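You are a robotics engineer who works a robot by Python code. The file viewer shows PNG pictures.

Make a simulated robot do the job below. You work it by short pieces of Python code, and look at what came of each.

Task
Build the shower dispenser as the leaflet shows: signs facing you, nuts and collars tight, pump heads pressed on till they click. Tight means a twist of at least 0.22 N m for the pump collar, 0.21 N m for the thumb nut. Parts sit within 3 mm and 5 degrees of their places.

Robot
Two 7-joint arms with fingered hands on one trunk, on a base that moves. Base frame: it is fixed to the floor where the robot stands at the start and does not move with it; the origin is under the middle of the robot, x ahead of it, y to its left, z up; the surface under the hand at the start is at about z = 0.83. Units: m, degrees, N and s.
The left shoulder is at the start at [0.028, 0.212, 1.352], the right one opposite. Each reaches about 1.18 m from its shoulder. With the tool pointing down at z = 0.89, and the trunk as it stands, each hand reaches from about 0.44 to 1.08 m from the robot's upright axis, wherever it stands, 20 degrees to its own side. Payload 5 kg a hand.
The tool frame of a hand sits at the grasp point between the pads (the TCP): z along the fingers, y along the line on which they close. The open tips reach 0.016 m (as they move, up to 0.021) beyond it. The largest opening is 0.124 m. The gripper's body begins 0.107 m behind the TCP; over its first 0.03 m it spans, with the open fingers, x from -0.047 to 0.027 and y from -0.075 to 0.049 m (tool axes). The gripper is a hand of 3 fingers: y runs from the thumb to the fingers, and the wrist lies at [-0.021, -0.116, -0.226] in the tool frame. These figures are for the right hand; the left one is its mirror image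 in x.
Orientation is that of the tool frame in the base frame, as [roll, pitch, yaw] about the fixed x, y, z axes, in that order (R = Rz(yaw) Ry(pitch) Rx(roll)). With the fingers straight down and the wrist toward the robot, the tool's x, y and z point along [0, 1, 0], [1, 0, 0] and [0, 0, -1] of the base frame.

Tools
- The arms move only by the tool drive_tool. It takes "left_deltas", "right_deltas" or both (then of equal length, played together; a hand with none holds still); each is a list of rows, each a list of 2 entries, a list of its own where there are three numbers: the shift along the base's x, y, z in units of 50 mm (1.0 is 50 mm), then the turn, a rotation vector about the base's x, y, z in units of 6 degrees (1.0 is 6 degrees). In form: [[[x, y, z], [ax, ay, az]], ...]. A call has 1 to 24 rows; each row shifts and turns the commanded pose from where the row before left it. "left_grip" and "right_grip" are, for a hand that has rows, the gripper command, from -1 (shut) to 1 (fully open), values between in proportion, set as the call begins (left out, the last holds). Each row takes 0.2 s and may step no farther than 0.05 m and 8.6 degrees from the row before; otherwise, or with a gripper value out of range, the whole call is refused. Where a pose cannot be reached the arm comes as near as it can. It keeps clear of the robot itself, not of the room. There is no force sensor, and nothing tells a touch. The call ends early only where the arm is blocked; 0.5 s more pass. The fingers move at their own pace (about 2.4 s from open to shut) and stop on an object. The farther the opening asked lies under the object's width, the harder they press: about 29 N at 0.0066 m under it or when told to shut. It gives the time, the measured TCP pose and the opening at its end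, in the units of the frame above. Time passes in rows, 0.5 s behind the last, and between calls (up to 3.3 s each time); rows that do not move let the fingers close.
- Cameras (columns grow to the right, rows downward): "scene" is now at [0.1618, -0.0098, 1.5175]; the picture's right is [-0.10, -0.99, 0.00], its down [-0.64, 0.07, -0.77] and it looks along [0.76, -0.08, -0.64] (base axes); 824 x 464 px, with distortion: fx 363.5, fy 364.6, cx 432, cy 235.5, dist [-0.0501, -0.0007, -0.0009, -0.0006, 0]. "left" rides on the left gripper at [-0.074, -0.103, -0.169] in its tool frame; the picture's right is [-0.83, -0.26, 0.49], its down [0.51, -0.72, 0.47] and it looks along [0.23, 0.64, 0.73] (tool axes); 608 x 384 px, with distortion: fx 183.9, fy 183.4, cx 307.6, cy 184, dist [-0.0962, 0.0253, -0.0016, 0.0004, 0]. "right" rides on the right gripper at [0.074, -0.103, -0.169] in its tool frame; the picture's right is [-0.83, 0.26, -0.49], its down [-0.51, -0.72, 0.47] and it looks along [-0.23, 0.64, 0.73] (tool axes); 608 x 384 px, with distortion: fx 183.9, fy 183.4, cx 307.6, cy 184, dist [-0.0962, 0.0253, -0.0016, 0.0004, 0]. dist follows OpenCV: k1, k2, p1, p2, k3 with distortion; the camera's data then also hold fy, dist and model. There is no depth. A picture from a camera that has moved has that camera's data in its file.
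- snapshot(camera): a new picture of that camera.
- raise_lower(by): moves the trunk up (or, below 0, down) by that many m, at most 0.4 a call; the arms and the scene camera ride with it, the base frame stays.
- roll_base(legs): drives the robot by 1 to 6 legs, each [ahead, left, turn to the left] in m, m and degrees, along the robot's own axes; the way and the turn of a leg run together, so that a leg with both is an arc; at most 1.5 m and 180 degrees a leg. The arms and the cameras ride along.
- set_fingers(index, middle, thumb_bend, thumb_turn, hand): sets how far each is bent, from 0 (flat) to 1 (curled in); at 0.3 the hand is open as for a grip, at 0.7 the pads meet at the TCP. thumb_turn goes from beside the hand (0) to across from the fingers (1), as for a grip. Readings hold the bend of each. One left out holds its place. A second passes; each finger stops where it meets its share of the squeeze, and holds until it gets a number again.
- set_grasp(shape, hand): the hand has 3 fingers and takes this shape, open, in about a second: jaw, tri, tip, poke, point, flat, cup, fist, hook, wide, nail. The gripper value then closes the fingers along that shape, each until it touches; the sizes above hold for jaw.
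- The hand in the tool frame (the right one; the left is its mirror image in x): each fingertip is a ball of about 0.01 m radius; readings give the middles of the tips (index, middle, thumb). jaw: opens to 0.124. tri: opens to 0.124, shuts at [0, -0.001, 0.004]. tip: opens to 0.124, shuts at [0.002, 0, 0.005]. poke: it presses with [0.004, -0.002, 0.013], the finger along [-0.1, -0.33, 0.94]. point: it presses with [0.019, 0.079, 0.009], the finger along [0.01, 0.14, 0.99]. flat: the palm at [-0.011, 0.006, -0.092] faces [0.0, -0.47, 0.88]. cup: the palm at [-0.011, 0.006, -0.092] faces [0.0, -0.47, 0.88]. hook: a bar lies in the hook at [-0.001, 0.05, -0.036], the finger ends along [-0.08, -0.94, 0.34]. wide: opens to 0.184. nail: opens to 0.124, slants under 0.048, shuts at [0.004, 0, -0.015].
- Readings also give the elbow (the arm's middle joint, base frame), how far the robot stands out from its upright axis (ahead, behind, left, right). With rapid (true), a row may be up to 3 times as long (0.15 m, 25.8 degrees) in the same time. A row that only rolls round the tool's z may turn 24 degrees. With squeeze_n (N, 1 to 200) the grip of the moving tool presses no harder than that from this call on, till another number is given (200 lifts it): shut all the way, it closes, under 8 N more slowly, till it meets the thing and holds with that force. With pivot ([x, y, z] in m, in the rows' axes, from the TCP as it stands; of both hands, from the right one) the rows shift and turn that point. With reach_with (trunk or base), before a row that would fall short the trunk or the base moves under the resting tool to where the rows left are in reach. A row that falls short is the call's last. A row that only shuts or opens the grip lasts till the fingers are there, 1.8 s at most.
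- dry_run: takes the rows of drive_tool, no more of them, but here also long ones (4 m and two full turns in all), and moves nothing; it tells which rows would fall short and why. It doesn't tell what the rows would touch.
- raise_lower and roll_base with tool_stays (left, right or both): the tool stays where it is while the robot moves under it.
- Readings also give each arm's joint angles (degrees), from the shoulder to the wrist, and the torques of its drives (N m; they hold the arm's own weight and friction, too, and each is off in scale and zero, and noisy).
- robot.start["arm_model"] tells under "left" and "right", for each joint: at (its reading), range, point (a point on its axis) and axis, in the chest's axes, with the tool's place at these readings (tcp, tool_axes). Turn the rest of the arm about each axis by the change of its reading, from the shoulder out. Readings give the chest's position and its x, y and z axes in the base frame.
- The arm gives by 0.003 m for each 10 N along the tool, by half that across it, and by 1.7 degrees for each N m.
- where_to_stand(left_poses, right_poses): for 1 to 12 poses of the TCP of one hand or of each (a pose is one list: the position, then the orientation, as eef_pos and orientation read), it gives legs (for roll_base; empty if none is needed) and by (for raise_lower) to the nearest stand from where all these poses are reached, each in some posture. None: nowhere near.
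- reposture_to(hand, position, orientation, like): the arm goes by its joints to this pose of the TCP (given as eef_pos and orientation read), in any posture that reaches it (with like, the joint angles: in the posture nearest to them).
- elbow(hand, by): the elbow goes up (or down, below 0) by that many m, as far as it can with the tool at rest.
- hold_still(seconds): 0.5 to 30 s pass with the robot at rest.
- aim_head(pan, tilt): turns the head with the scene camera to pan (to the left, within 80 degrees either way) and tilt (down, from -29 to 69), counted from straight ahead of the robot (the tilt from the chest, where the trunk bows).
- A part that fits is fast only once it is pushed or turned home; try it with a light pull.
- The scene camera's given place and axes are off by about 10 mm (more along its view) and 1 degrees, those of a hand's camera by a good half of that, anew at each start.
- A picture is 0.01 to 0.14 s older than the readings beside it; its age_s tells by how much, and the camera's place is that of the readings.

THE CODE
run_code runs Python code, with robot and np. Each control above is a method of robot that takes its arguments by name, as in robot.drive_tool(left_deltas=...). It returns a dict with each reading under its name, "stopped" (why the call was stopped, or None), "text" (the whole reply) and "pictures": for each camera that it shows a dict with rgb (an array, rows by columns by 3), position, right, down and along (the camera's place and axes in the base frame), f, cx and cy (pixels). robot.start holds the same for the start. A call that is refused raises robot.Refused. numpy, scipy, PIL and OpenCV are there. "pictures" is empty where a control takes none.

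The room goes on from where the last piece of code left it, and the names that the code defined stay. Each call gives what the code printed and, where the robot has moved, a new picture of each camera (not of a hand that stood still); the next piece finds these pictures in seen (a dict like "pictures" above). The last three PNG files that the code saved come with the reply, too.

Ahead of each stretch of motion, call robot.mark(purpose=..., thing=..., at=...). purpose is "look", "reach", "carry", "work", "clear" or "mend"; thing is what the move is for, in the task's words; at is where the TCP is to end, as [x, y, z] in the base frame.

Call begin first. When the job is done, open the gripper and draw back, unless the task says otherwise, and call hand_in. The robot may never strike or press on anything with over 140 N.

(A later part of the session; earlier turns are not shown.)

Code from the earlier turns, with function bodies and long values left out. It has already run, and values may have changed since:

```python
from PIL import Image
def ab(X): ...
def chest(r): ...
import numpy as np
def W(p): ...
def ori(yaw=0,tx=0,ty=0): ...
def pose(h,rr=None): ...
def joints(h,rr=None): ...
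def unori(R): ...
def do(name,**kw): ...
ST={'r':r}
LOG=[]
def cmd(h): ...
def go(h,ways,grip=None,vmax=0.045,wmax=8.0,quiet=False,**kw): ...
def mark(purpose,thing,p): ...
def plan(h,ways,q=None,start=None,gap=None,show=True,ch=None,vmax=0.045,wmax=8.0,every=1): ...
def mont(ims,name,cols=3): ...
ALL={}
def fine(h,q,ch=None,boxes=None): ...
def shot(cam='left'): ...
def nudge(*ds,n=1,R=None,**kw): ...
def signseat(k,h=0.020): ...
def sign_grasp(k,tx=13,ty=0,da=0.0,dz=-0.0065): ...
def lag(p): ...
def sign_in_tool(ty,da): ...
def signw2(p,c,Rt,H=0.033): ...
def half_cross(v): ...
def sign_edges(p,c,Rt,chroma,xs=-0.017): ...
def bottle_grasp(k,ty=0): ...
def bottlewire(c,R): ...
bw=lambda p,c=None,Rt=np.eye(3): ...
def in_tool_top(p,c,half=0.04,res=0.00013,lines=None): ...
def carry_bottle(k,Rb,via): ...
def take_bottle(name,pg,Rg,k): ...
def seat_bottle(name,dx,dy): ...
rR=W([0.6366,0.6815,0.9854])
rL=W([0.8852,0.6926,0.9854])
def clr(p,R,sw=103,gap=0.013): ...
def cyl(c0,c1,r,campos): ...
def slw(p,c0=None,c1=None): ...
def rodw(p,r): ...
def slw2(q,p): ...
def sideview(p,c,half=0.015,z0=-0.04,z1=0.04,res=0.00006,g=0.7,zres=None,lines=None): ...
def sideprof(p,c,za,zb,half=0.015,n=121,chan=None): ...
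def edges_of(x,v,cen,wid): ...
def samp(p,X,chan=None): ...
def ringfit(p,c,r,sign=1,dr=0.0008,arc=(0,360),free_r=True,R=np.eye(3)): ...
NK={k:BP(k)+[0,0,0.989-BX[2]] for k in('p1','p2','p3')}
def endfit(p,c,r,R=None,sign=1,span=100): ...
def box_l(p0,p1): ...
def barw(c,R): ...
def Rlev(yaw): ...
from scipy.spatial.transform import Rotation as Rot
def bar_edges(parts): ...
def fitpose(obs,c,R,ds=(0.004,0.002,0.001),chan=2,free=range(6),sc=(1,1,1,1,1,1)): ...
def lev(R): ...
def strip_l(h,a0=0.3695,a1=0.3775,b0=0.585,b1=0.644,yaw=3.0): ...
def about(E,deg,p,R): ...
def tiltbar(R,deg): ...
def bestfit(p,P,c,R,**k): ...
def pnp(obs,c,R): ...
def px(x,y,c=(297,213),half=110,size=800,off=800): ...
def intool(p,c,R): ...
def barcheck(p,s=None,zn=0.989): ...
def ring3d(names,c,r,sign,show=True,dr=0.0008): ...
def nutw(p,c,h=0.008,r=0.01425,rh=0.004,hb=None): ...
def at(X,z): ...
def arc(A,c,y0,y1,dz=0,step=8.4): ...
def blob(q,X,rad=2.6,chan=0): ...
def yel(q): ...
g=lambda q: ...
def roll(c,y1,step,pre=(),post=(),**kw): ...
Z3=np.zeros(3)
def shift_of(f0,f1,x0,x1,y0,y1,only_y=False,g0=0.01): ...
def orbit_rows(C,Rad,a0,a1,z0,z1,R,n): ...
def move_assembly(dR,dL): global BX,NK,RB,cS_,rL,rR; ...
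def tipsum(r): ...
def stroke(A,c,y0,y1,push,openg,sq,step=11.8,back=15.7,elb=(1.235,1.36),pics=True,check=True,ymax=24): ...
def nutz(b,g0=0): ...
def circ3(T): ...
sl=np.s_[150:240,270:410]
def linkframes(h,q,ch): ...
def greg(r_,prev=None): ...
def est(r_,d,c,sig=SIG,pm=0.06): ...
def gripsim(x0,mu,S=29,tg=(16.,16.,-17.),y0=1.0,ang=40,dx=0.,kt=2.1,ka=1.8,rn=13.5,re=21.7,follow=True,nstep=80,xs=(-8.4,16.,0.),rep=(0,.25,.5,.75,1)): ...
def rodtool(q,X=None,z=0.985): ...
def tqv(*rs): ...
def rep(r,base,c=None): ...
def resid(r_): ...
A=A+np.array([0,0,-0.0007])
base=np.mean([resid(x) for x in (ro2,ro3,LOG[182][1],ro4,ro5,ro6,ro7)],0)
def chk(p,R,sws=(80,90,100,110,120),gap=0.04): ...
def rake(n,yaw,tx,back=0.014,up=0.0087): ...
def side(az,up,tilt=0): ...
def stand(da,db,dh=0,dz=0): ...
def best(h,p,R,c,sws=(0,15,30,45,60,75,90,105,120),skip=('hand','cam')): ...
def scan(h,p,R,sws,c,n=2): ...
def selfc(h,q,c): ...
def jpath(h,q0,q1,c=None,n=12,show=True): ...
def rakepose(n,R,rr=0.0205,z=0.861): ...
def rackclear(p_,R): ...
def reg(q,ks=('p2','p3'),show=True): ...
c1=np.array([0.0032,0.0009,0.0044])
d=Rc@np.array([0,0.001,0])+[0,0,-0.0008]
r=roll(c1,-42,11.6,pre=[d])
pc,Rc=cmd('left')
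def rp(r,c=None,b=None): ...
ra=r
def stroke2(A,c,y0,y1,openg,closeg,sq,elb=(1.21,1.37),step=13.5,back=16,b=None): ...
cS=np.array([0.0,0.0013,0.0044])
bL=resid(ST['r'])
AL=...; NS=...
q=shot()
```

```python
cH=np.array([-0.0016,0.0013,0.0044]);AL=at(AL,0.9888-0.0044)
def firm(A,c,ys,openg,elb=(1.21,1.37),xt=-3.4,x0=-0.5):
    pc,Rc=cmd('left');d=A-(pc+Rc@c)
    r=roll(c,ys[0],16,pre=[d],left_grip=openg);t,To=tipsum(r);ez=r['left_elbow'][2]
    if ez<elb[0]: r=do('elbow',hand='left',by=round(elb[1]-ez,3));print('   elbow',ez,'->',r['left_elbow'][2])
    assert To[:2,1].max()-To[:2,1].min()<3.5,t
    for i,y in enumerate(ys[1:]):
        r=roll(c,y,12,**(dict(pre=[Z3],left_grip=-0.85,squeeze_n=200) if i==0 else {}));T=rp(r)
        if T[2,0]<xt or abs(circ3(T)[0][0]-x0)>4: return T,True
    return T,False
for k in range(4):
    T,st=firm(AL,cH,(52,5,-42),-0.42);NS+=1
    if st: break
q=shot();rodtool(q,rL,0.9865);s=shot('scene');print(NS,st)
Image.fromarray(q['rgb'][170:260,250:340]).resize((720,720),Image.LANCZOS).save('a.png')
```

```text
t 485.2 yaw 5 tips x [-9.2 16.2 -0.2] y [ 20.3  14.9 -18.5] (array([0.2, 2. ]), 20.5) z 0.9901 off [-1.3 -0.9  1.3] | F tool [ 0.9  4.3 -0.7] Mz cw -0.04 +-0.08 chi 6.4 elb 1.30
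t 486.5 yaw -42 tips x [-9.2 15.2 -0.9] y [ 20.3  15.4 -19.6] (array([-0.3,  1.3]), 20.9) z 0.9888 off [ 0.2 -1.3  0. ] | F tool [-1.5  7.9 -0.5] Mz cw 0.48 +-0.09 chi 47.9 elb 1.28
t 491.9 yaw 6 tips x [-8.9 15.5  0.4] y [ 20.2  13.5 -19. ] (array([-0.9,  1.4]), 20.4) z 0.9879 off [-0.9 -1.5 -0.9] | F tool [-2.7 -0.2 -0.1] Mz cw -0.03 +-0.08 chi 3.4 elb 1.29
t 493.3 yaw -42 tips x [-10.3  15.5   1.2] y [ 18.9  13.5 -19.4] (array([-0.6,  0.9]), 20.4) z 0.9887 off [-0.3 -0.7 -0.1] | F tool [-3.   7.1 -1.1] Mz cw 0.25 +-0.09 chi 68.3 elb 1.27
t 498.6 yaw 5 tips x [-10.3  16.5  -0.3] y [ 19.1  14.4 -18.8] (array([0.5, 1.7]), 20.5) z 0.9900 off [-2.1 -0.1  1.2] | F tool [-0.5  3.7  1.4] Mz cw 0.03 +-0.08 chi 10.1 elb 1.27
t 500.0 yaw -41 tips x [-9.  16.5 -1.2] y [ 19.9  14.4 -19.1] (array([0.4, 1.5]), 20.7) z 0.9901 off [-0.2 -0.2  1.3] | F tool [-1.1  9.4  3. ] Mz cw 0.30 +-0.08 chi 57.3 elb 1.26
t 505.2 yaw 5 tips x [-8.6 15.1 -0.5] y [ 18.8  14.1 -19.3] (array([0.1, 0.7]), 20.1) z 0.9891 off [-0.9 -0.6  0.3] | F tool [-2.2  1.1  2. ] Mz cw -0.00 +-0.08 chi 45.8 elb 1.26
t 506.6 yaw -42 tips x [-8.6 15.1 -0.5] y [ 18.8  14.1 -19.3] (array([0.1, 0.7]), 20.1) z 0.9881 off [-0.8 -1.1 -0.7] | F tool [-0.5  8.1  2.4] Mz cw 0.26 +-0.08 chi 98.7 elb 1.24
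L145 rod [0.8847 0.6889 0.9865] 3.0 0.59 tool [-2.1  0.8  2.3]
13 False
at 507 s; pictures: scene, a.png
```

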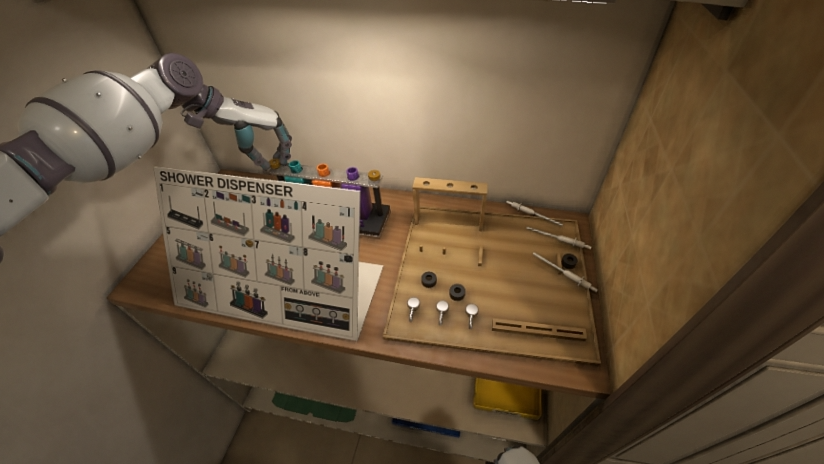

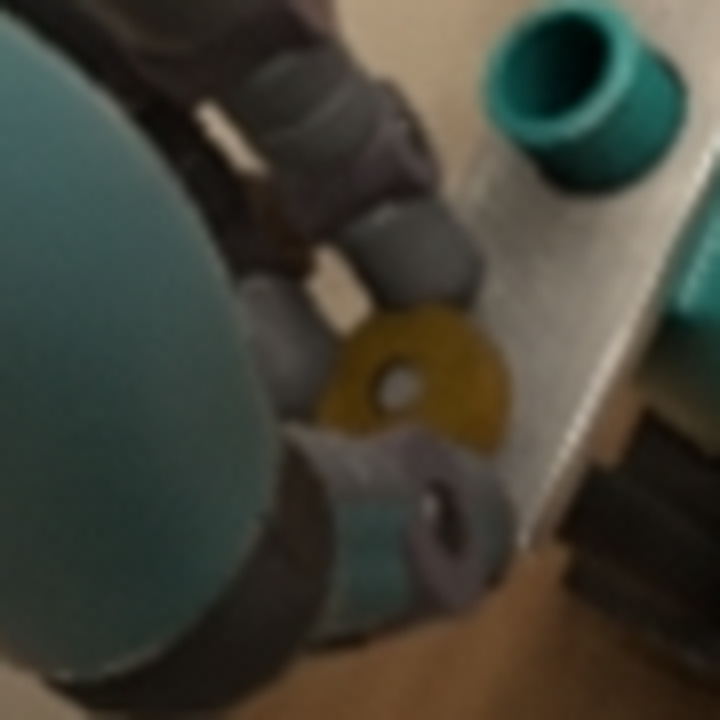

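```python
for k in range(2):
    T,st=firm(AL,cH,(52,5,-42),-0.42);NS+=1
    if st: break
q=shot();rodtool(q,rL,0.9865);s=shot('scene');print(NS,st);a_=ALL['S64']
print('rod/base',shift_of(g(a_)[sl],g(s)[sl],100,122,65,88),'leaflet',shift_of(g(a_)[sl],g(s)[sl],30,80,58,85))
Image.fromarray(q['rgb'][170:260,250:340]).resize((720,720),Image.LANCZOS).save('a.png')
```

```text
t 511.7 yaw 5 tips x [-9.7 16.5  0.3] y [ 20.9  15.4 -18.9] (array([0.1, 2.2]), 21.1) z 0.9888 off [-1.8 -1.   0. ] | F tool [-1.   1.9  0.4] Mz cw 0.07 +-0.08 chi 68.9 elb 1.24
t 512.8 yaw -41 tips x [-7.8 14.8 -0.9] y [ 20.4  14.6 -19.4] (array([-0.7,  1.1]), 20.5) z 0.9894 off [-0.2 -1.7  0.6] | F tool [-2.   7.9  3.1] Mz cw 0.24 +-0.08 chi 102.7 elb 1.23
   elbow 1.1999 -> 1.3685
t 520.5 yaw 5 tips x [-7.8 15.7 -0.4] y [ 22.1  14.6 -19.3] (array([-1.3,  1.9]), 21.2) z 0.9893 off [-1.6 -0.4  0.5] | F tool [ 0.1 -2.  -1.9] Mz cw -0.02 +-0.08 chi 1.5 elb 1.37
t 521.8 yaw -42 tips x [-8.3 15.7 -0.4] y [ 19.7  14.6 -19.3] (array([0.3, 1.1]), 20.5) z 0.9901 off [ 0.8 -0.2  1.3] | F tool [-2.4  4.8  0.8] Mz cw 0.13 +-0.08 chi 15.6 elb 1.31
L146 rod [0.8854 0.6887 0.9865] 3.0 0.58 tool [-2.3  1.6  3.2]
15 False
rod/base [ 0.1384 -0.2621] leaflet [-0.4     0.0212]
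at 522 s; pictures: scene, a.png
```

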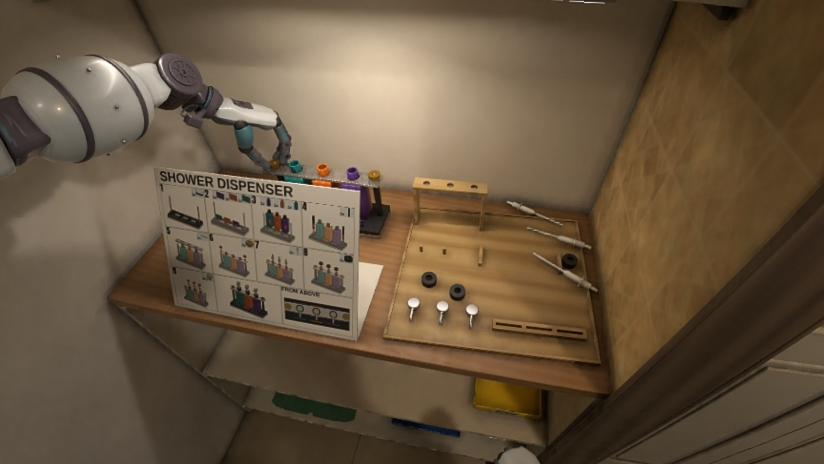

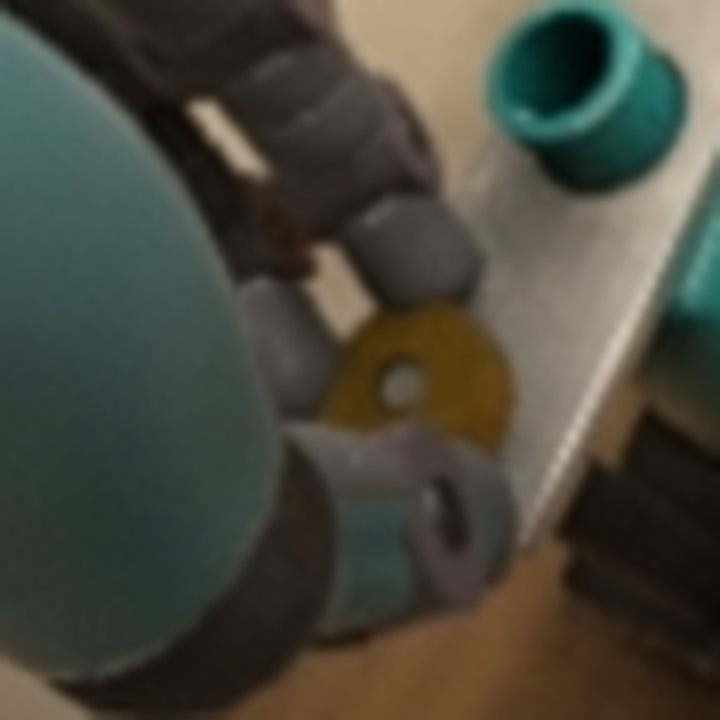

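```python
ims=[]
for k in ('L142','L143','L144','L145','L146'):
    x=ALL[k];n1,r1,s1=ringfit(x,NK['p3'],0.0088,sign=1);d=n1-NK['p3'];c,r_,sc=ringfit(x,at(rL+d,0.985),0.0033,sign=-1,dr=0.0009)
    print(k,(ab(d)*1000).round(1),ab(c-d).round(4),round(r_*1000,1))
    ims.append(sideview(x,at(c,0.985),half=0.018,z0=-0.02,z1=0.026,res=0.0001,zres=0.0001))
x=ALL['L119'];c,r_,sc=ringfit(x,at(rR,0.985),0.0033,sign=-1,dr=0.0009);ims.append(sideview(x,at(c,0.985),half=0.018,z0=-0.02,z1=0.026,res=0.0001,zres=0.0001))
mont(ims,'a.png',3)
for n,r_ in LOG[-7:]: print(n,r_['clock'],r_['left_finger_gap'])
```

```text
L142 [-0.1 -1.6  0. ] [0.885  0.6937 0.985 ] 2.4
L143 [-0.6 -1.3  0. ] [0.885  0.6939 0.985 ] 2.3
L144 [-0.9  0.2  0. ] [0.8856 0.6927 0.985 ] 2.9
L145 [-0.4 -2.3  0. ] [0.885  0.6924 0.985 ] 3.0
L146 [-0.1 -2.4  0. ] [0.8853 0.6923 0.985 ] 3.1
drive_tool 509.6 0.0348
drive_tool 511.7 0.0156
drive_tool 512.8 0.0149
drive_tool 515.9 0.0366
elbow 518.3 0.0367
drive_tool 520.5 0.0178
drive_tool 521.8 0.0163
at 522 s; pictures: a.png
```

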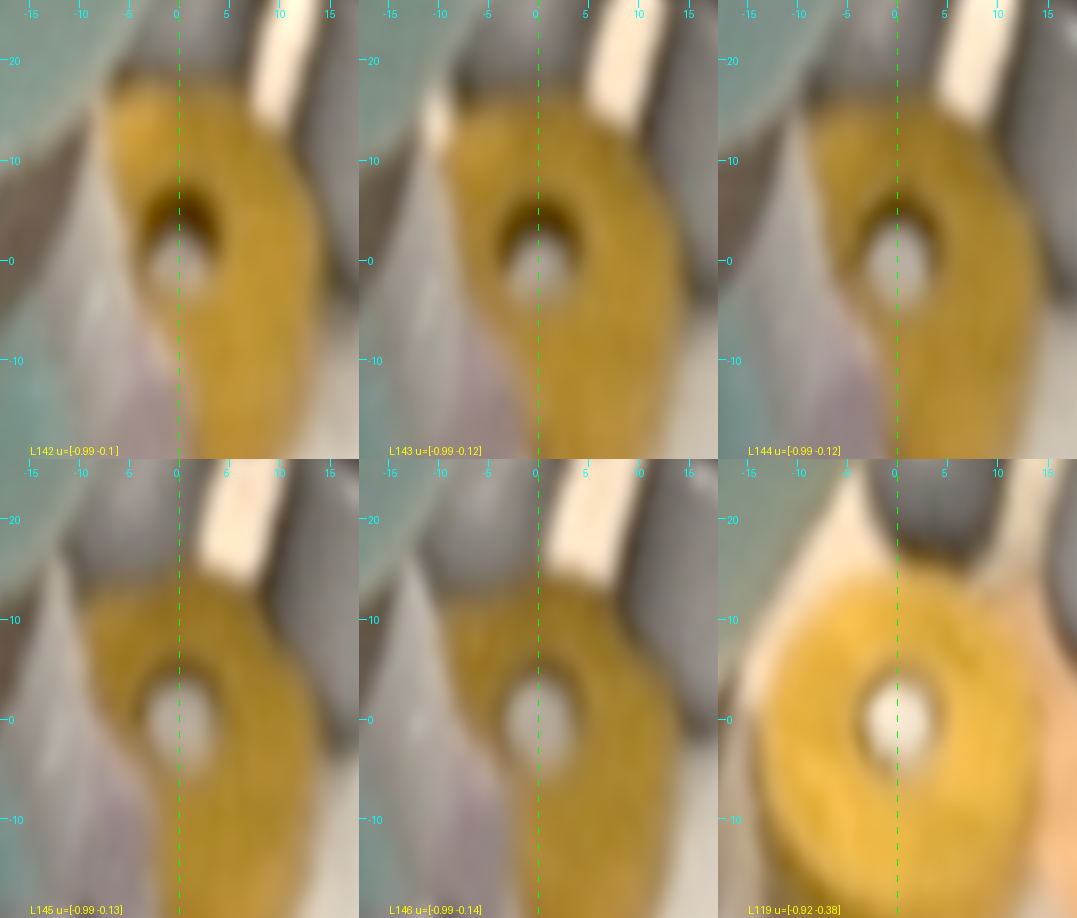

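```python
for k in range(2):
    T,st=firm(AL,cH,(52,5,-42),-0.42);NS+=1
    if st: break
q=shot();rodtool(q,rL,0.9865);s=shot('scene');print(NS,st)
ims=[]
for k in ('L145','L146',q['name']):
    x=ALL[k];c,r_,sc=ringfit(x,at(rL,0.985),0.0033,sign=-1,dr=0.0009);ims.append(sideview(x,at(c,0.985),half=0.018,z0=-0.02,z1=0.026,res=0.0001,zres=0.0001))
mont(ims,'a.png',3)
```

```text
t 527.4 yaw 5 tips x [-7.5 15.4  0. ] y [ 20.7  12.9 -19. ] (array([-1.3,  1.3]), 20.4) z 0.9897 off [ 0.7 -0.7  0.9] | F tool [-3.2 -1.4  0.5] Mz cw 0.05 +-0.08 chi 1.0 elb 1.34
t 528.8 yaw -42 tips x [-7.5 15.6  1.3] y [ 20.7  12.3 -18.9] (array([-1.5,  1.3]), 20.3) z 0.9908 off [0.9 0.7 2. ] | F tool [-6.9  5.1  1.5] Mz cw 0.18 +-0.09 chi 16.4 elb 1.31
t 534.3 yaw 6 tips x [-8.5 14.8 -2.2] y [ 21.6  12.2 -19.2] (array([-3. ,  1.6]), 20.8) z 0.9892 off [ 0.  -0.6  0.4] | F tool [-1.3  1.9 -0.8] Mz cw 0.13 +-0.08 chi 1.8 elb 1.33
t 535.7 yaw -41 tips x [-6.9 16.1 -5.4] y [ 21.1  14.  -19.3] (array([-0.5,  1.1]), 21.0) z 0.9894 off [-1.1 -1.1  0.6] | F tool [-2.6  7.2 -0.4] Mz cw 0.42 +-0.09 chi 29.3 elb 1.30
L147 rod [0.8837 0.6896 0.9865] 3.1 0.4 tool [-1.6  1.7  3.4]
17 True
at 536 s; pictures: scene, a.png
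```

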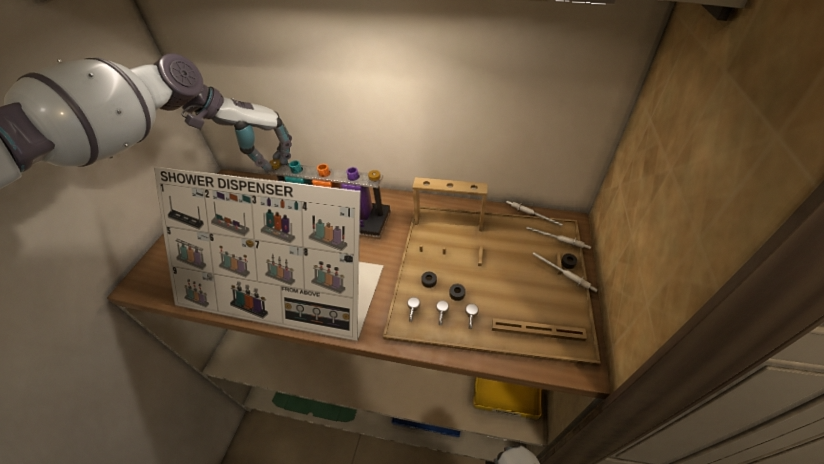

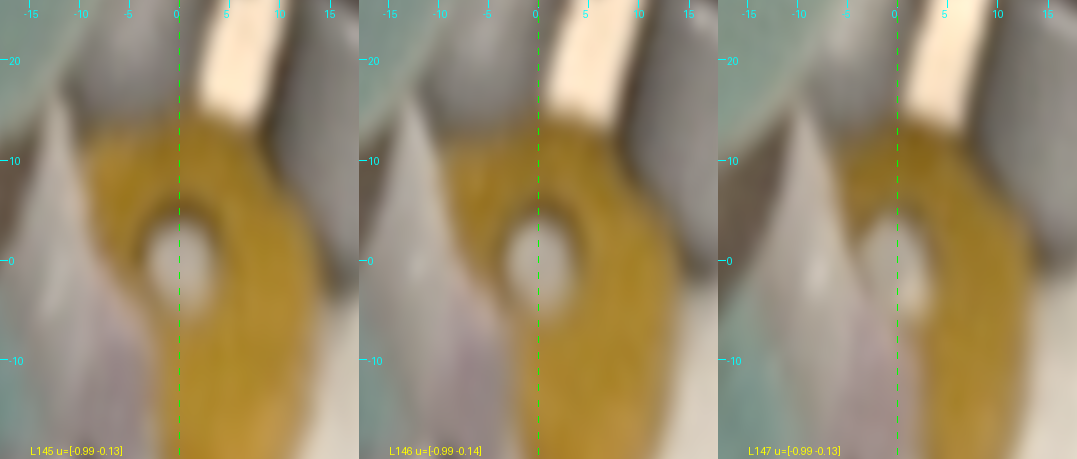

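```python
T,st=firm(AL,cH,(58,5),-0.42,elb=(1.1,1.37));NS+=1
```

```text
t 541.5 yaw 6 tips x [-7.9 16.4 -9.1] y [ 22.2   9.1 -18.7] (array([-3.3,  1.6]), 21.1) z 0.9888 off [ 1.1 -2.   0. ] | F tool [-7.1  1.6 -1. ] Mz cw 0.08 +-0.09 chi 1.7 elb 1.32
at 542 s; pictures: scene, left
```

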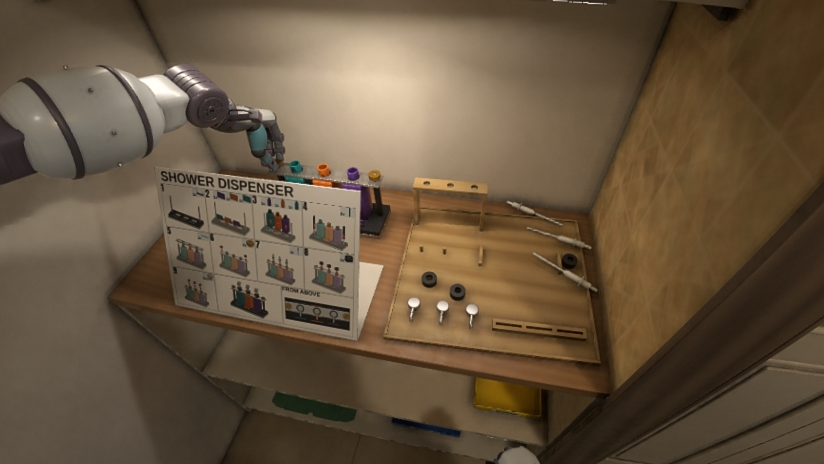

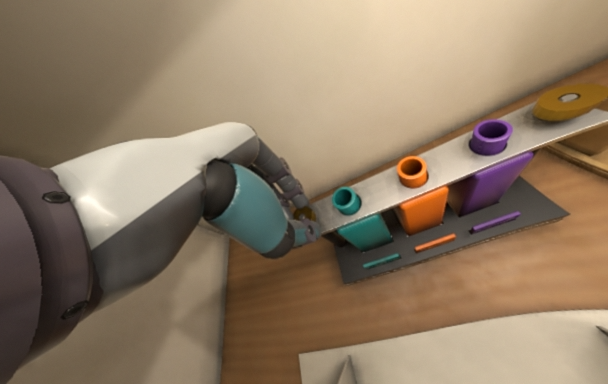

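```python
for n,r_ in LOG:
    if 'clock' in r_ and r_['clock']>358 and r_['left_shape']=='jaw' and abs(r_['left_eef_pos'][2]-0.989)<0.006:
        T=np.array(r_['left_fingertips'])*1000;R_=Rot.from_euler('xyz',r_['left_orientation'],degrees=True).as_matrix();u=unori(R_)
        print(r_['clock'],'yaw %.2f'%u[0],'lag %.2f'%(u[0]-round(u[0]/1)*1 if 0 else u[0]-min((52,58,5,-42,14,-6,16,-12,-32,18,-18,-10,-34,22,-30,50),key=lambda y:abs(y-u[0]+0.3))),np.round(u[1:],1),'open' if T[0,1]>24 else 'xt %.1f nut %.1f'%(T[2,0],circ3(T)[0][0]),r_['left_joint torques'][4:],r_['left_joint angles'][4:])
```

```text
359.1 yaw 14.50 lag 0.50 [-0.3  0.3] open [-0.98, -0.11, 0.37] [43.1, -69.6, 68.9]
360.8 yaw 14.40 lag 0.40 [-0.3  0.2] xt 0.1 nut 7.1 [-2.34, 0.02, 0.36] [43.0, -69.8, 68.9]
361.9 yaw -5.80 lag 0.20 [-0.1  0.1] xt -5.5 nut 10.1 [-3.65, -1.63, -0.11] [52.5, -57.0, 46.0]
363.7 yaw -5.70 lag 0.30 [-0.1 -0. ] open [-0.64, 0.64, 0.37] [52.6, -57.0, 45.6]
364.9 yaw 16.40 lag 0.40 [0.  0.3] open [-0.87, -0.3, 0.29] [42.7, -71.1, 70.2]
365.9 yaw 16.10 lag 0.10 [-0.2 -0.1] xt -1.3 nut 13.8 [-1.45, -0.6, 0.39] [42.2, -71.1, 70.2]
367.1 yaw 16.50 lag 0.50 [ 0.  -0.1] open [-1.28, 0.09, 0.44] [42.6, -71.8, 70.3]
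368.8 yaw 16.40 lag 0.40 [-0.1 -0. ] xt -0.6 nut 4.5 [-1.9, -0.29, 0.4] [42.5, -71.9, 70.4]
370.0 yaw -11.20 lag 0.80 [-0.4 -0.2] xt -4.7 nut 4.4 [-2.08, 0.39, 0.01] [56.3, -54.2, 38.6]
371.2 yaw -31.30 lag 0.70 [0.  0.1] xt -3.9 nut 6.2 [-2.12, 0.64, -0.17] [75.6, -47.7, 7.2]
371.7 yaw -31.20 lag 0.80 [0.1 0.2] xt -3.9 nut 5.8 [-2.43, 0.97, -0.16] [75.7, -47.8, 7.2]
372.2 yaw -31.60 lag 0.40 [-0.1 -0. ] xt -2.6 nut 7.1 [-2.55, 1.06, -0.32] [75.5, -47.5, 7.0]
375.4 yaw 18.40 lag 0.40 [-0.1  0.1] open [-1.23, 0.11, 0.35] [42.4, -72.6, 72.6]
380.7 yaw 18.30 lag 0.30 [-0.3  0.2] open [-1.09, 0.29, 0.37] [42.6, -72.2, 72.9]
382.1 yaw 18.50 lag 0.50 [-0.3  0. ] xt -1.3 nut 2.8 [-1.46, -0.4, 0.38] [42.4, -72.5, 73.1]
383.4 yaw -9.40 lag 0.60 [-0.2 -0.1] xt -5.3 nut 2.2 [-1.13, 0.17, 0.16] [55.6, -54.2, 41.3]
384.5 yaw -33.70 lag 0.30 [-0.3 -0.3] xt -4.2 nut 8.0 [-2.74, 0.35, -0.31] [78.3, -46.3, 3.4]
387.8 yaw 22.40 lag 0.40 [-0.2 -0. ] open [-1.33, 0.05, 0.44] [40.7, -76.2, 75.3]
389.4 yaw 22.30 lag 0.30 [-0.3 -0.1] xt -1.2 nut -0.3 [-1.62, -0.09, 0.31] [40.8, -76.3, 75.2]
390.6 yaw -11.20 lag 0.80 [-0.2 -0.1] xt -5.2 nut -2.3 [-0.8, 1.8, 0.33] [56.8, -54.2, 37.3]
391.4 yaw -28.60 lag 1.40 [-0.2 -0.3] xt -5.6 nut -2.4 [0.29, 2.34, 0.25] [72.6, -48.6, 10.1]
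395.2 yaw 12.49 lag -1.51 [1.7 0.2] open [-1.23, -0.15, 0.33] [39.4, -85.9, 84.0]
427.3 yaw 50.60 lag 0.60 [-0.3  0.2] xt 0.1 nut 2.6 [-0.36, -0.41, 0.32] [55.0, -65.9, 92.7]
429.5 yaw -41.50 lag 0.50 [-0.2 -0.1] xt -0.8 nut 2.8 [0.36, 0.36, 0.27] [120.4, -49.0, -50.2]
430.2 yaw -41.50 lag 0.50 [-0.1 -0. ] xt -0.8 nut 2.6 [1.28, 0.85, 0.3] [120.1, -49.3, -49.7]
432.5 yaw 52.70 lag 0.70 [-0.3 -0. ] open [-1.18, -0.4, 0.29] [52.5, -70.5, 91.9]
435.3 yaw -41.60 lag 0.40 [-0.4  0.1] xt -0.7 nut 1.4 [0.94, -0.36, 0.48] [116.8, -51.5, -49.4]
438.6 yaw 52.40 lag 0.40 [ 0. -0.] open [-1.23, -0.35, 0.36] [48.8, -73.9, 88.6]
442.0 yaw -41.70 lag 0.30 [-0.2 -0.2] xt -0.3 nut 1.1 [0.86, 0.26, 0.44] [111.5, -54.1, -47.9]
445.9 yaw 52.40 lag 0.40 [-0.  -0.1] open [-1.29, -0.17, 0.41] [45.3, -77.0, 85.4]
448.6 yaw -41.50 lag 0.50 [-0.3 -0.3] xt -0.7 nut 2.9 [0.87, 0.85, 0.39] [108.1, -55.6, -46.7]
451.9 yaw 52.20 lag 0.20 [-0.2  0.3] open [-1.39, -0.17, 0.4] [42.8, -78.5, 83.6]
454.8 yaw -41.70 lag 0.30 [-0.5 -0. ] xt -0.4 nut 1.0 [0.97, -0.04, 0.37] [106.0, -57.1, -46.6]
457.9 yaw 52.20 lag 0.20 [0.  0.1] open [-1.2, -0.04, 0.3] [40.1, -80.8, 81.1]
460.6 yaw -41.60 lag 0.40 [-0.6 -0.2] xt -0.1 nut 3.0 [0.79, 0.8, 0.38] [101.8, -59.3, -45.8]
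463.5 yaw 52.40 lag 0.40 [-0.2 -0. ] open [-1.38, -0.13, 0.4] [37.2, -82.8, 79.0]
466.4 yaw -41.70 lag 0.30 [-0.4 -0.1] xt 0.3 nut 0.3 [0.82, 0.09, 0.41] [98.9, -61.5, -45.7]
469.4 yaw 52.30 lag 0.30 [-0.3  0.4] open [-1.32, -0.03, 0.38] [34.6, -84.2, 76.6]
471.8 yaw 52.10 lag 0.10 [-0.3  0.1] open [-1.22, -0.44, 0.36] [55.4, -66.7, 94.3]
474.6 yaw -41.50 lag 0.50 [-0.5 -0.1] xt 0.1 nut 4.0 [0.86, 0.77, 0.31] [118.4, -50.2, -49.6]
477.7 yaw 52.70 lag 0.70 [0.2 0.1] open [-1.36, -0.31, 0.4] [51.0, -72.0, 90.5]
480.7 yaw -41.50 lag 0.50 [-0.3  0. ] xt -0.9 nut 3.0 [0.45, 0.43, 0.32] [114.7, -52.4, -48.7]
483.1 yaw 52.20 lag 0.20 [-0.1 -0. ] open [-1.5, -0.39, 0.31] [46.9, -75.2, 87.0]
485.2 yaw 5.20 lag 0.20 [ 0.  -0.1] xt -0.2 nut 0.2 [-1.14, 1.26, 0.43] [66.5, -46.1, 32.8]
486.5 yaw -41.90 lag 0.10 [-0.4 -0. ] xt -0.9 nut -0.3 [1.51, 0.88, 0.21] [110.9, -54.6, -48.4]
489.8 yaw 52.30 lag 0.30 [-0.2  0.2] open [-1.46, -0.18, 0.33] [44.6, -77.1, 85.7]
491.9 yaw 5.70 lag 0.70 [ 0.1 -0.1] xt 0.4 nut -0.9 [-0.02, 0.92, 0.5] [64.7, -48.2, 32.2]
493.3 yaw -41.80 lag 0.20 [-0.6 -0.1] xt 1.2 nut -0.6 [1.33, 0.59, 0.49] [108.9, -55.5, -47.7]
496.5 yaw 52.10 lag 0.10 [-0.2  0.3] open [-1.43, -0.22, 0.37] [42.7, -78.7, 83.5]
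498.6 yaw 5.20 lag 0.20 [-0.1 -0.1] xt -0.3 nut 0.5 [-0.78, 1.16, 0.39] [63.5, -50.1, 30.3]
500.0 yaw -41.40 lag 0.60 [-0.1  0.2] xt -1.2 nut 0.4 [1.1, 1.09, 0.33] [105.0, -57.8, -46.3]
503.0 yaw 52.50 lag 0.50 [0.  0.2] open [-1.52, 0.02, 0.43] [39.8, -80.8, 81.2]
505.2 yaw 5.40 lag 0.40 [-0.1 -0. ] xt -0.5 nut 0.1 [-0.42, 0.62, 0.42] [62.2, -51.8, 29.1]
506.6 yaw -41.60 lag 0.40 [-0.3 -0.2] xt -0.5 nut 0.1 [0.75, 0.99, 0.34] [102.5, -59.1, -46.0]
509.6 yaw 52.40 lag 0.40 [-0.1  0.2] open [-1.28, -0.07, 0.43] [37.7, -82.7, 79.1]
511.7 yaw 5.40 lag 0.40 [-0.4 -0.1] xt 0.3 nut 0.1 [-1.06, 0.79, 0.34] [59.8, -53.9, 28.0]
512.8 yaw -41.30 lag 0.70 [-0.4 -0.2] xt -0.9 nut -0.7 [0.84, 0.68, 0.41] [98.9, -61.1, -45.4]
515.9 yaw 52.50 lag 0.50 [-0.1  0.3] open [-1.15, 0.18, 0.4] [34.7, -84.2, 76.7]
518.3 yaw 52.40 lag 0.40 [0.  0.1] open [-1.23, -0.42, 0.31] [55.6, -67.2, 94.2]
520.5 yaw 5.40 lag 0.40 [-0.4 -0.2] xt -0.4 nut -1.3 [-0.3, 0.46, 0.37] [72.1, -36.7, 38.6]
521.8 yaw -41.50 lag 0.50 [-0.5 -0.1] xt -0.4 nut 0.3 [0.95, 0.27, 0.45] [120.4, -49.4, -50.7]
525.1 yaw 52.40 lag 0.40 [-0.1  0.2] open [-1.5, -0.32, 0.49] [52.5, -70.0, 92.1]
527.4 yaw 5.50 lag 0.50 [-0.4 -0. ] xt 0.0 nut -1.3 [0.25, 0.88, 0.44] [69.9, -40.4, 36.4]
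528.8 yaw -41.60 lag 0.40 [-0.5 -0.2] xt 1.3 nut -1.5 [1.65, -0.61, 0.61] [119.0, -50.1, -50.4]
532.0 yaw 52.40 lag 0.40 [-0.1  0.1] open [-1.27, -0.25, 0.37] [51.1, -71.5, 90.7]
534.3 yaw 5.80 lag 0.80 [-0.2 -0.2] xt -2.2 nut -3.0 [-0.34, 1.33, 0.37] [68.5, -42.4, 36.0]
535.7 yaw -41.10 lag 0.90 [-0.5 -0.1] xt -5.4 nut -0.5 [1.4, 0.58, 0.3] [117.0, -50.6, -49.1]
539.1 yaw 58.60 lag 0.60 [-0.  -0.1] open [-1.36, -0.34, 0.4] [49.5, -77.5, 94.1]
541.5 yaw 6.00 lag 1.00 [-0.4 -0. ] xt -9.1 nut -3.3 [0.46, 2.06, 0.67] [67.3, -43.8, 35.4]
at 542 s; pictures: none, as the robot has not moved
```

```python
pc,Rc=cmd('left')
r=roll(cH,-19,8,pre=[Rc@np.array([-0.0012,0,0])]);T=rp(r);print(unori(pose('left')[1]),r['left_joint torques']);rLt=r
```

```text
t 543.0 yaw -18 tips x [-8.2 14.6 10.8] y [17.2  9.3 -7.3] (array([-0. ,  3.9]), 15.6) z 0.9967 off [2.  3.1 7.9] | F tool [-12.2  -3.    8.7] Mz cw -0.01 +-0.09 chi 11.2 elb 1.31
[-18.3112  -0.7999  -0.8001] [25.94, -1.99, 15.6, 6.01, 1.82, -1.6, 0.73]
at 543 s; pictures: scene, left
```

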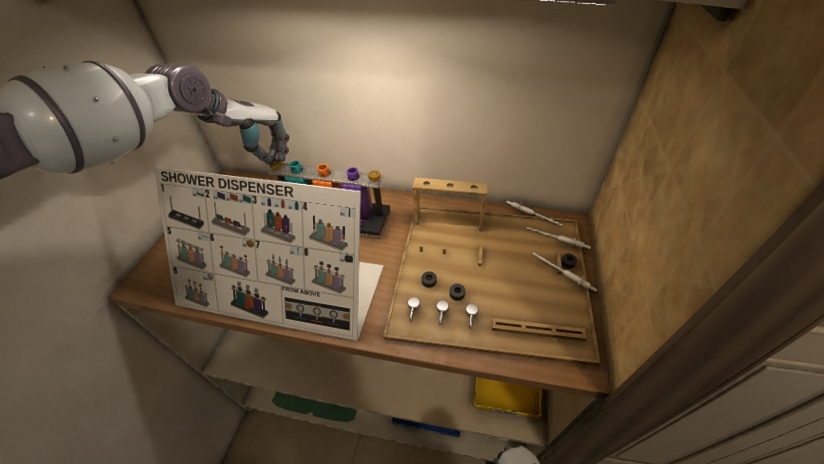

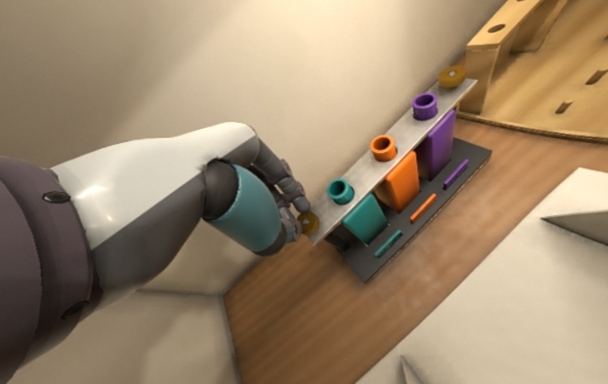

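```python
pc,Rc=cmd('left');AR=at(A,0.9886-0.0044);Rr=ori(24,0,0);pR=AR-Rr@cH
mark('clear','thumb nut',pc+[0,0,0.03])
wv=[(pc+[0,0,0.008],Rc,1),(pc+[0,0,0.034],Rc,2),(at((pc+pR)/2,1.03),ori(3,0,0)),(at(pR+W([0.02,0,0]),1.022),ori(22,0,0)),(at(pR,1.012),Rr,2)]
plan('left',wv,gap=0.04,show=False)
go('left',wv,grip=-0.38,quiet=True);r=ST['r'];q=shot();s=shot('scene');a_=ALL['S64']
print('rod/base',shift_of(g(a_)[sl],g(s)[sl],100,122,65,88),'leaflet',shift_of(g(a_)[sl],g(s)[sl],30,80,58,85),r['left_elbow'],tipsum(r)[0],(ab(pose('left')[0]-cmd('left')[0])*1000).round(1))
rodtool(q,rR,0.9852);reg(s,('p1','p2','p3'))
Image.fromarray(np.hstack([np.array(Image.fromarray(q['rgb'][170:270,250:350]).resize((600,600),Image.LANCZOS)),np.array(Image.fromarray(s['rgb'][140:240,260:400]).resize((840,600),Image.LANCZOS))])).save('a.png')
```

```text
rows 11 worst (0.043, 'upshelf', 'wrist') joint margin 44 q end [100.  46. -99.  98.  48. -71.  83.]
rod/base [-0.0496 -0.3105] leaflet [-0.413   0.0132] [0.9087, 0.2865, 1.3164] tips x [-8.  16.  -0.3] y [ 29.2  28.1 -29.6] [ 0.5 -0.8  1.4]
L148 rod [0.6358 0.6895 0.9852] 2.9 0.63 tool [-1.3  1.1 27.1]
   p1 [0.6 1.9 0. ] 8.5 0.49
   p2 [1.8 0.8 0. ] 8.4 0.46
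   p3 [1.6 0.6 0. ] 8.8 0.48
at 546 s; pictures: scene, left, a.png
```

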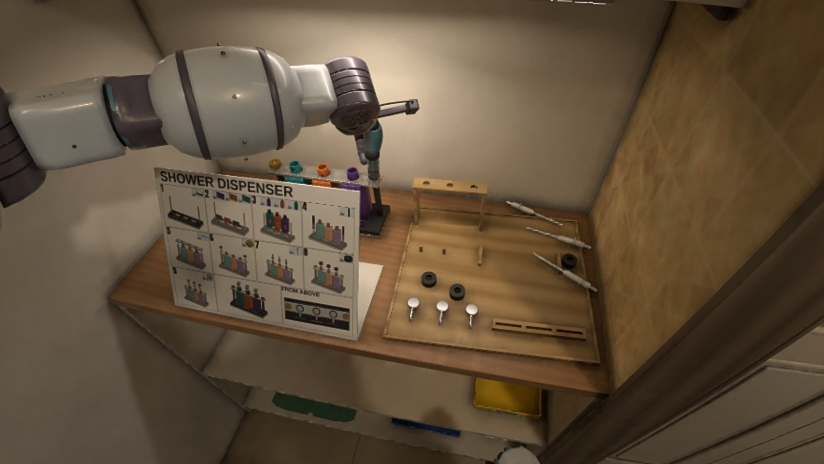

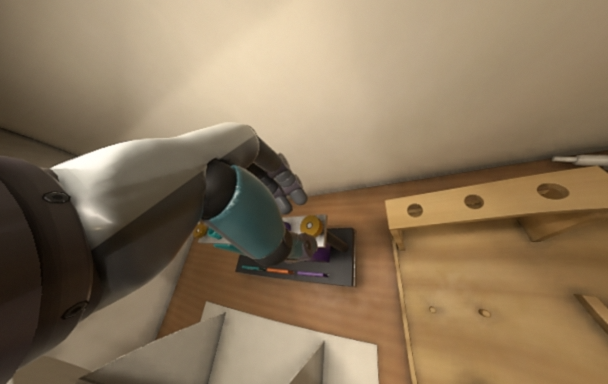

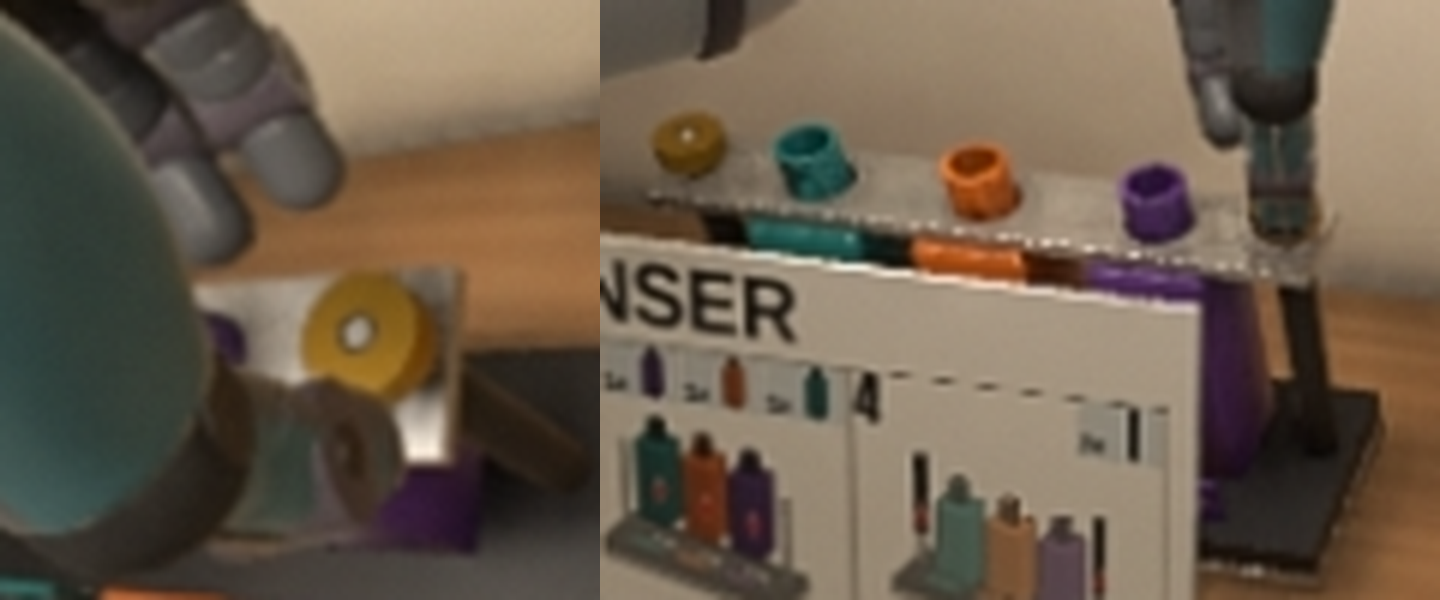

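```python
mark('work','thumb nut',pR)
go('left',[(pR+[0,0,0.008],Rr,1),(pR,Rr,1)],grip=-0.44,quiet=True);ro8=ST['r'];print(tipsum(ro8)[0],ab(pose('left')[0]))
r=roll(cH,-20,11,pre=[Z3],left_grip=-0.85,squeeze_n=200);T=rp(r,b=base);print(T[:,2],unori(pose('left')[1]))
```

```text
tips x [-7.9 15.5  0. ] y [ 26.7  27.3 -27.6] [0.6362 0.6856 0.9909]
t 549.6 yaw -19 tips x [-9.6 16.5 -3.7] y [ 20.5  14.  -18.1] (array([-0.3,  2.2]), 20.6) z 0.9893 off [ 0.1 -2.7  0.7] | F tool [ 0.4  3.8 -1.9] Mz cw 0.15 +-0.09 chi 3.8 elb 1.32
[5.8 3.2 3. ] [-19.1998   0.1     -0.1   ]
at 550 s; pictures: scene, left
```

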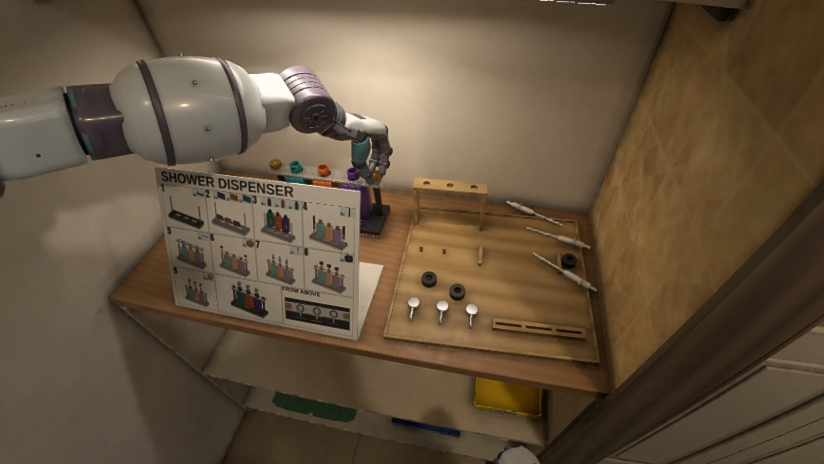

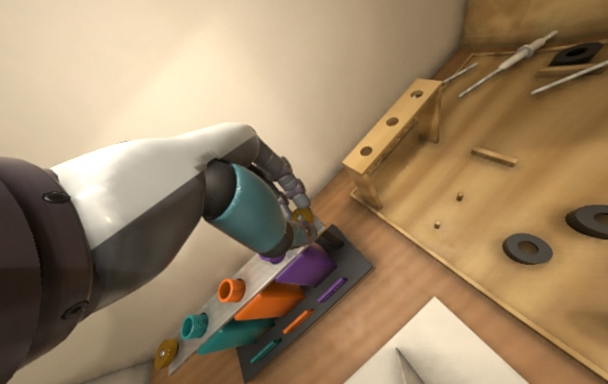

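```python
r=roll(cH,-46,9);T=rp(r,b=base);print(T[:,2],unori(pose('left')[1]),r['left_joint torques'])
```

```text
t 550.5 yaw -45 tips x [-9.9 15.6 -0.2] y [ 21.2  14.8 -17.6] (array([-1. ,  2.8]), 20.4) z 0.9895 off [ 1.9 -2.7  0.9] | F tool [ 1.8  4.3 -1.4] Mz cw 0.44 +-0.09 chi 9.0 elb 1.31
[4.8 3.6 3. ] [-45.1007  -0.2     -0.2   ] [42.39, -1.85, 23.39, -0.35, -0.18, 1.71, 0.03]
at 551 s; pictures: scene, left
```

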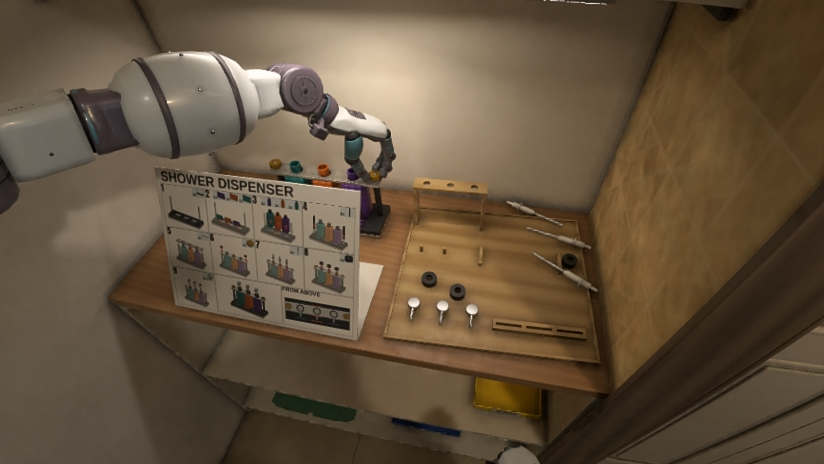

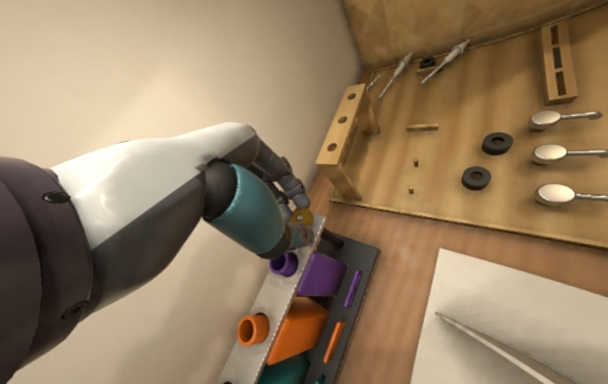

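```python
rX=ST['r'];q=shot()
r=do('hold_still',seconds=0.5);T=rp(r,b=base);print(T[:,2],unori(pose('left')[1]),r['left_joint torques'],r['left_bend'],rX['left_bend']);rX2=r
q2=shot()
Image.fromarray(np.hstack([np.array(Image.fromarray(x['rgb'][170:260,250:340]).resize((540,540),Image.LANCZOS)) for x in (ALL['L145'],ALL['L147'],q2)])).save('a.png')
```

```text
t 551.0 yaw -45 tips x [-9.9 15.6 -0.2] y [ 21.2  14.8 -17.6] (array([-1. ,  2.8]), 20.4) z 0.9896 off [ 1.8 -2.7  1. ] | F tool [-0.1  4.  -2.8] Mz cw 0.52 +-0.09 chi 6.8 elb 1.31
[4.8 3.6 3. ] [-45.0003  -0.2     -0.1   ] [43.12, -2.35, 23.61, 0.97, 0.27, 1.68, 0.06] [0.63, 0.68, 0.65, 1.0] [0.63, 0.68, 0.65, 1.0]
at 551 s; pictures: scene, a.png
```

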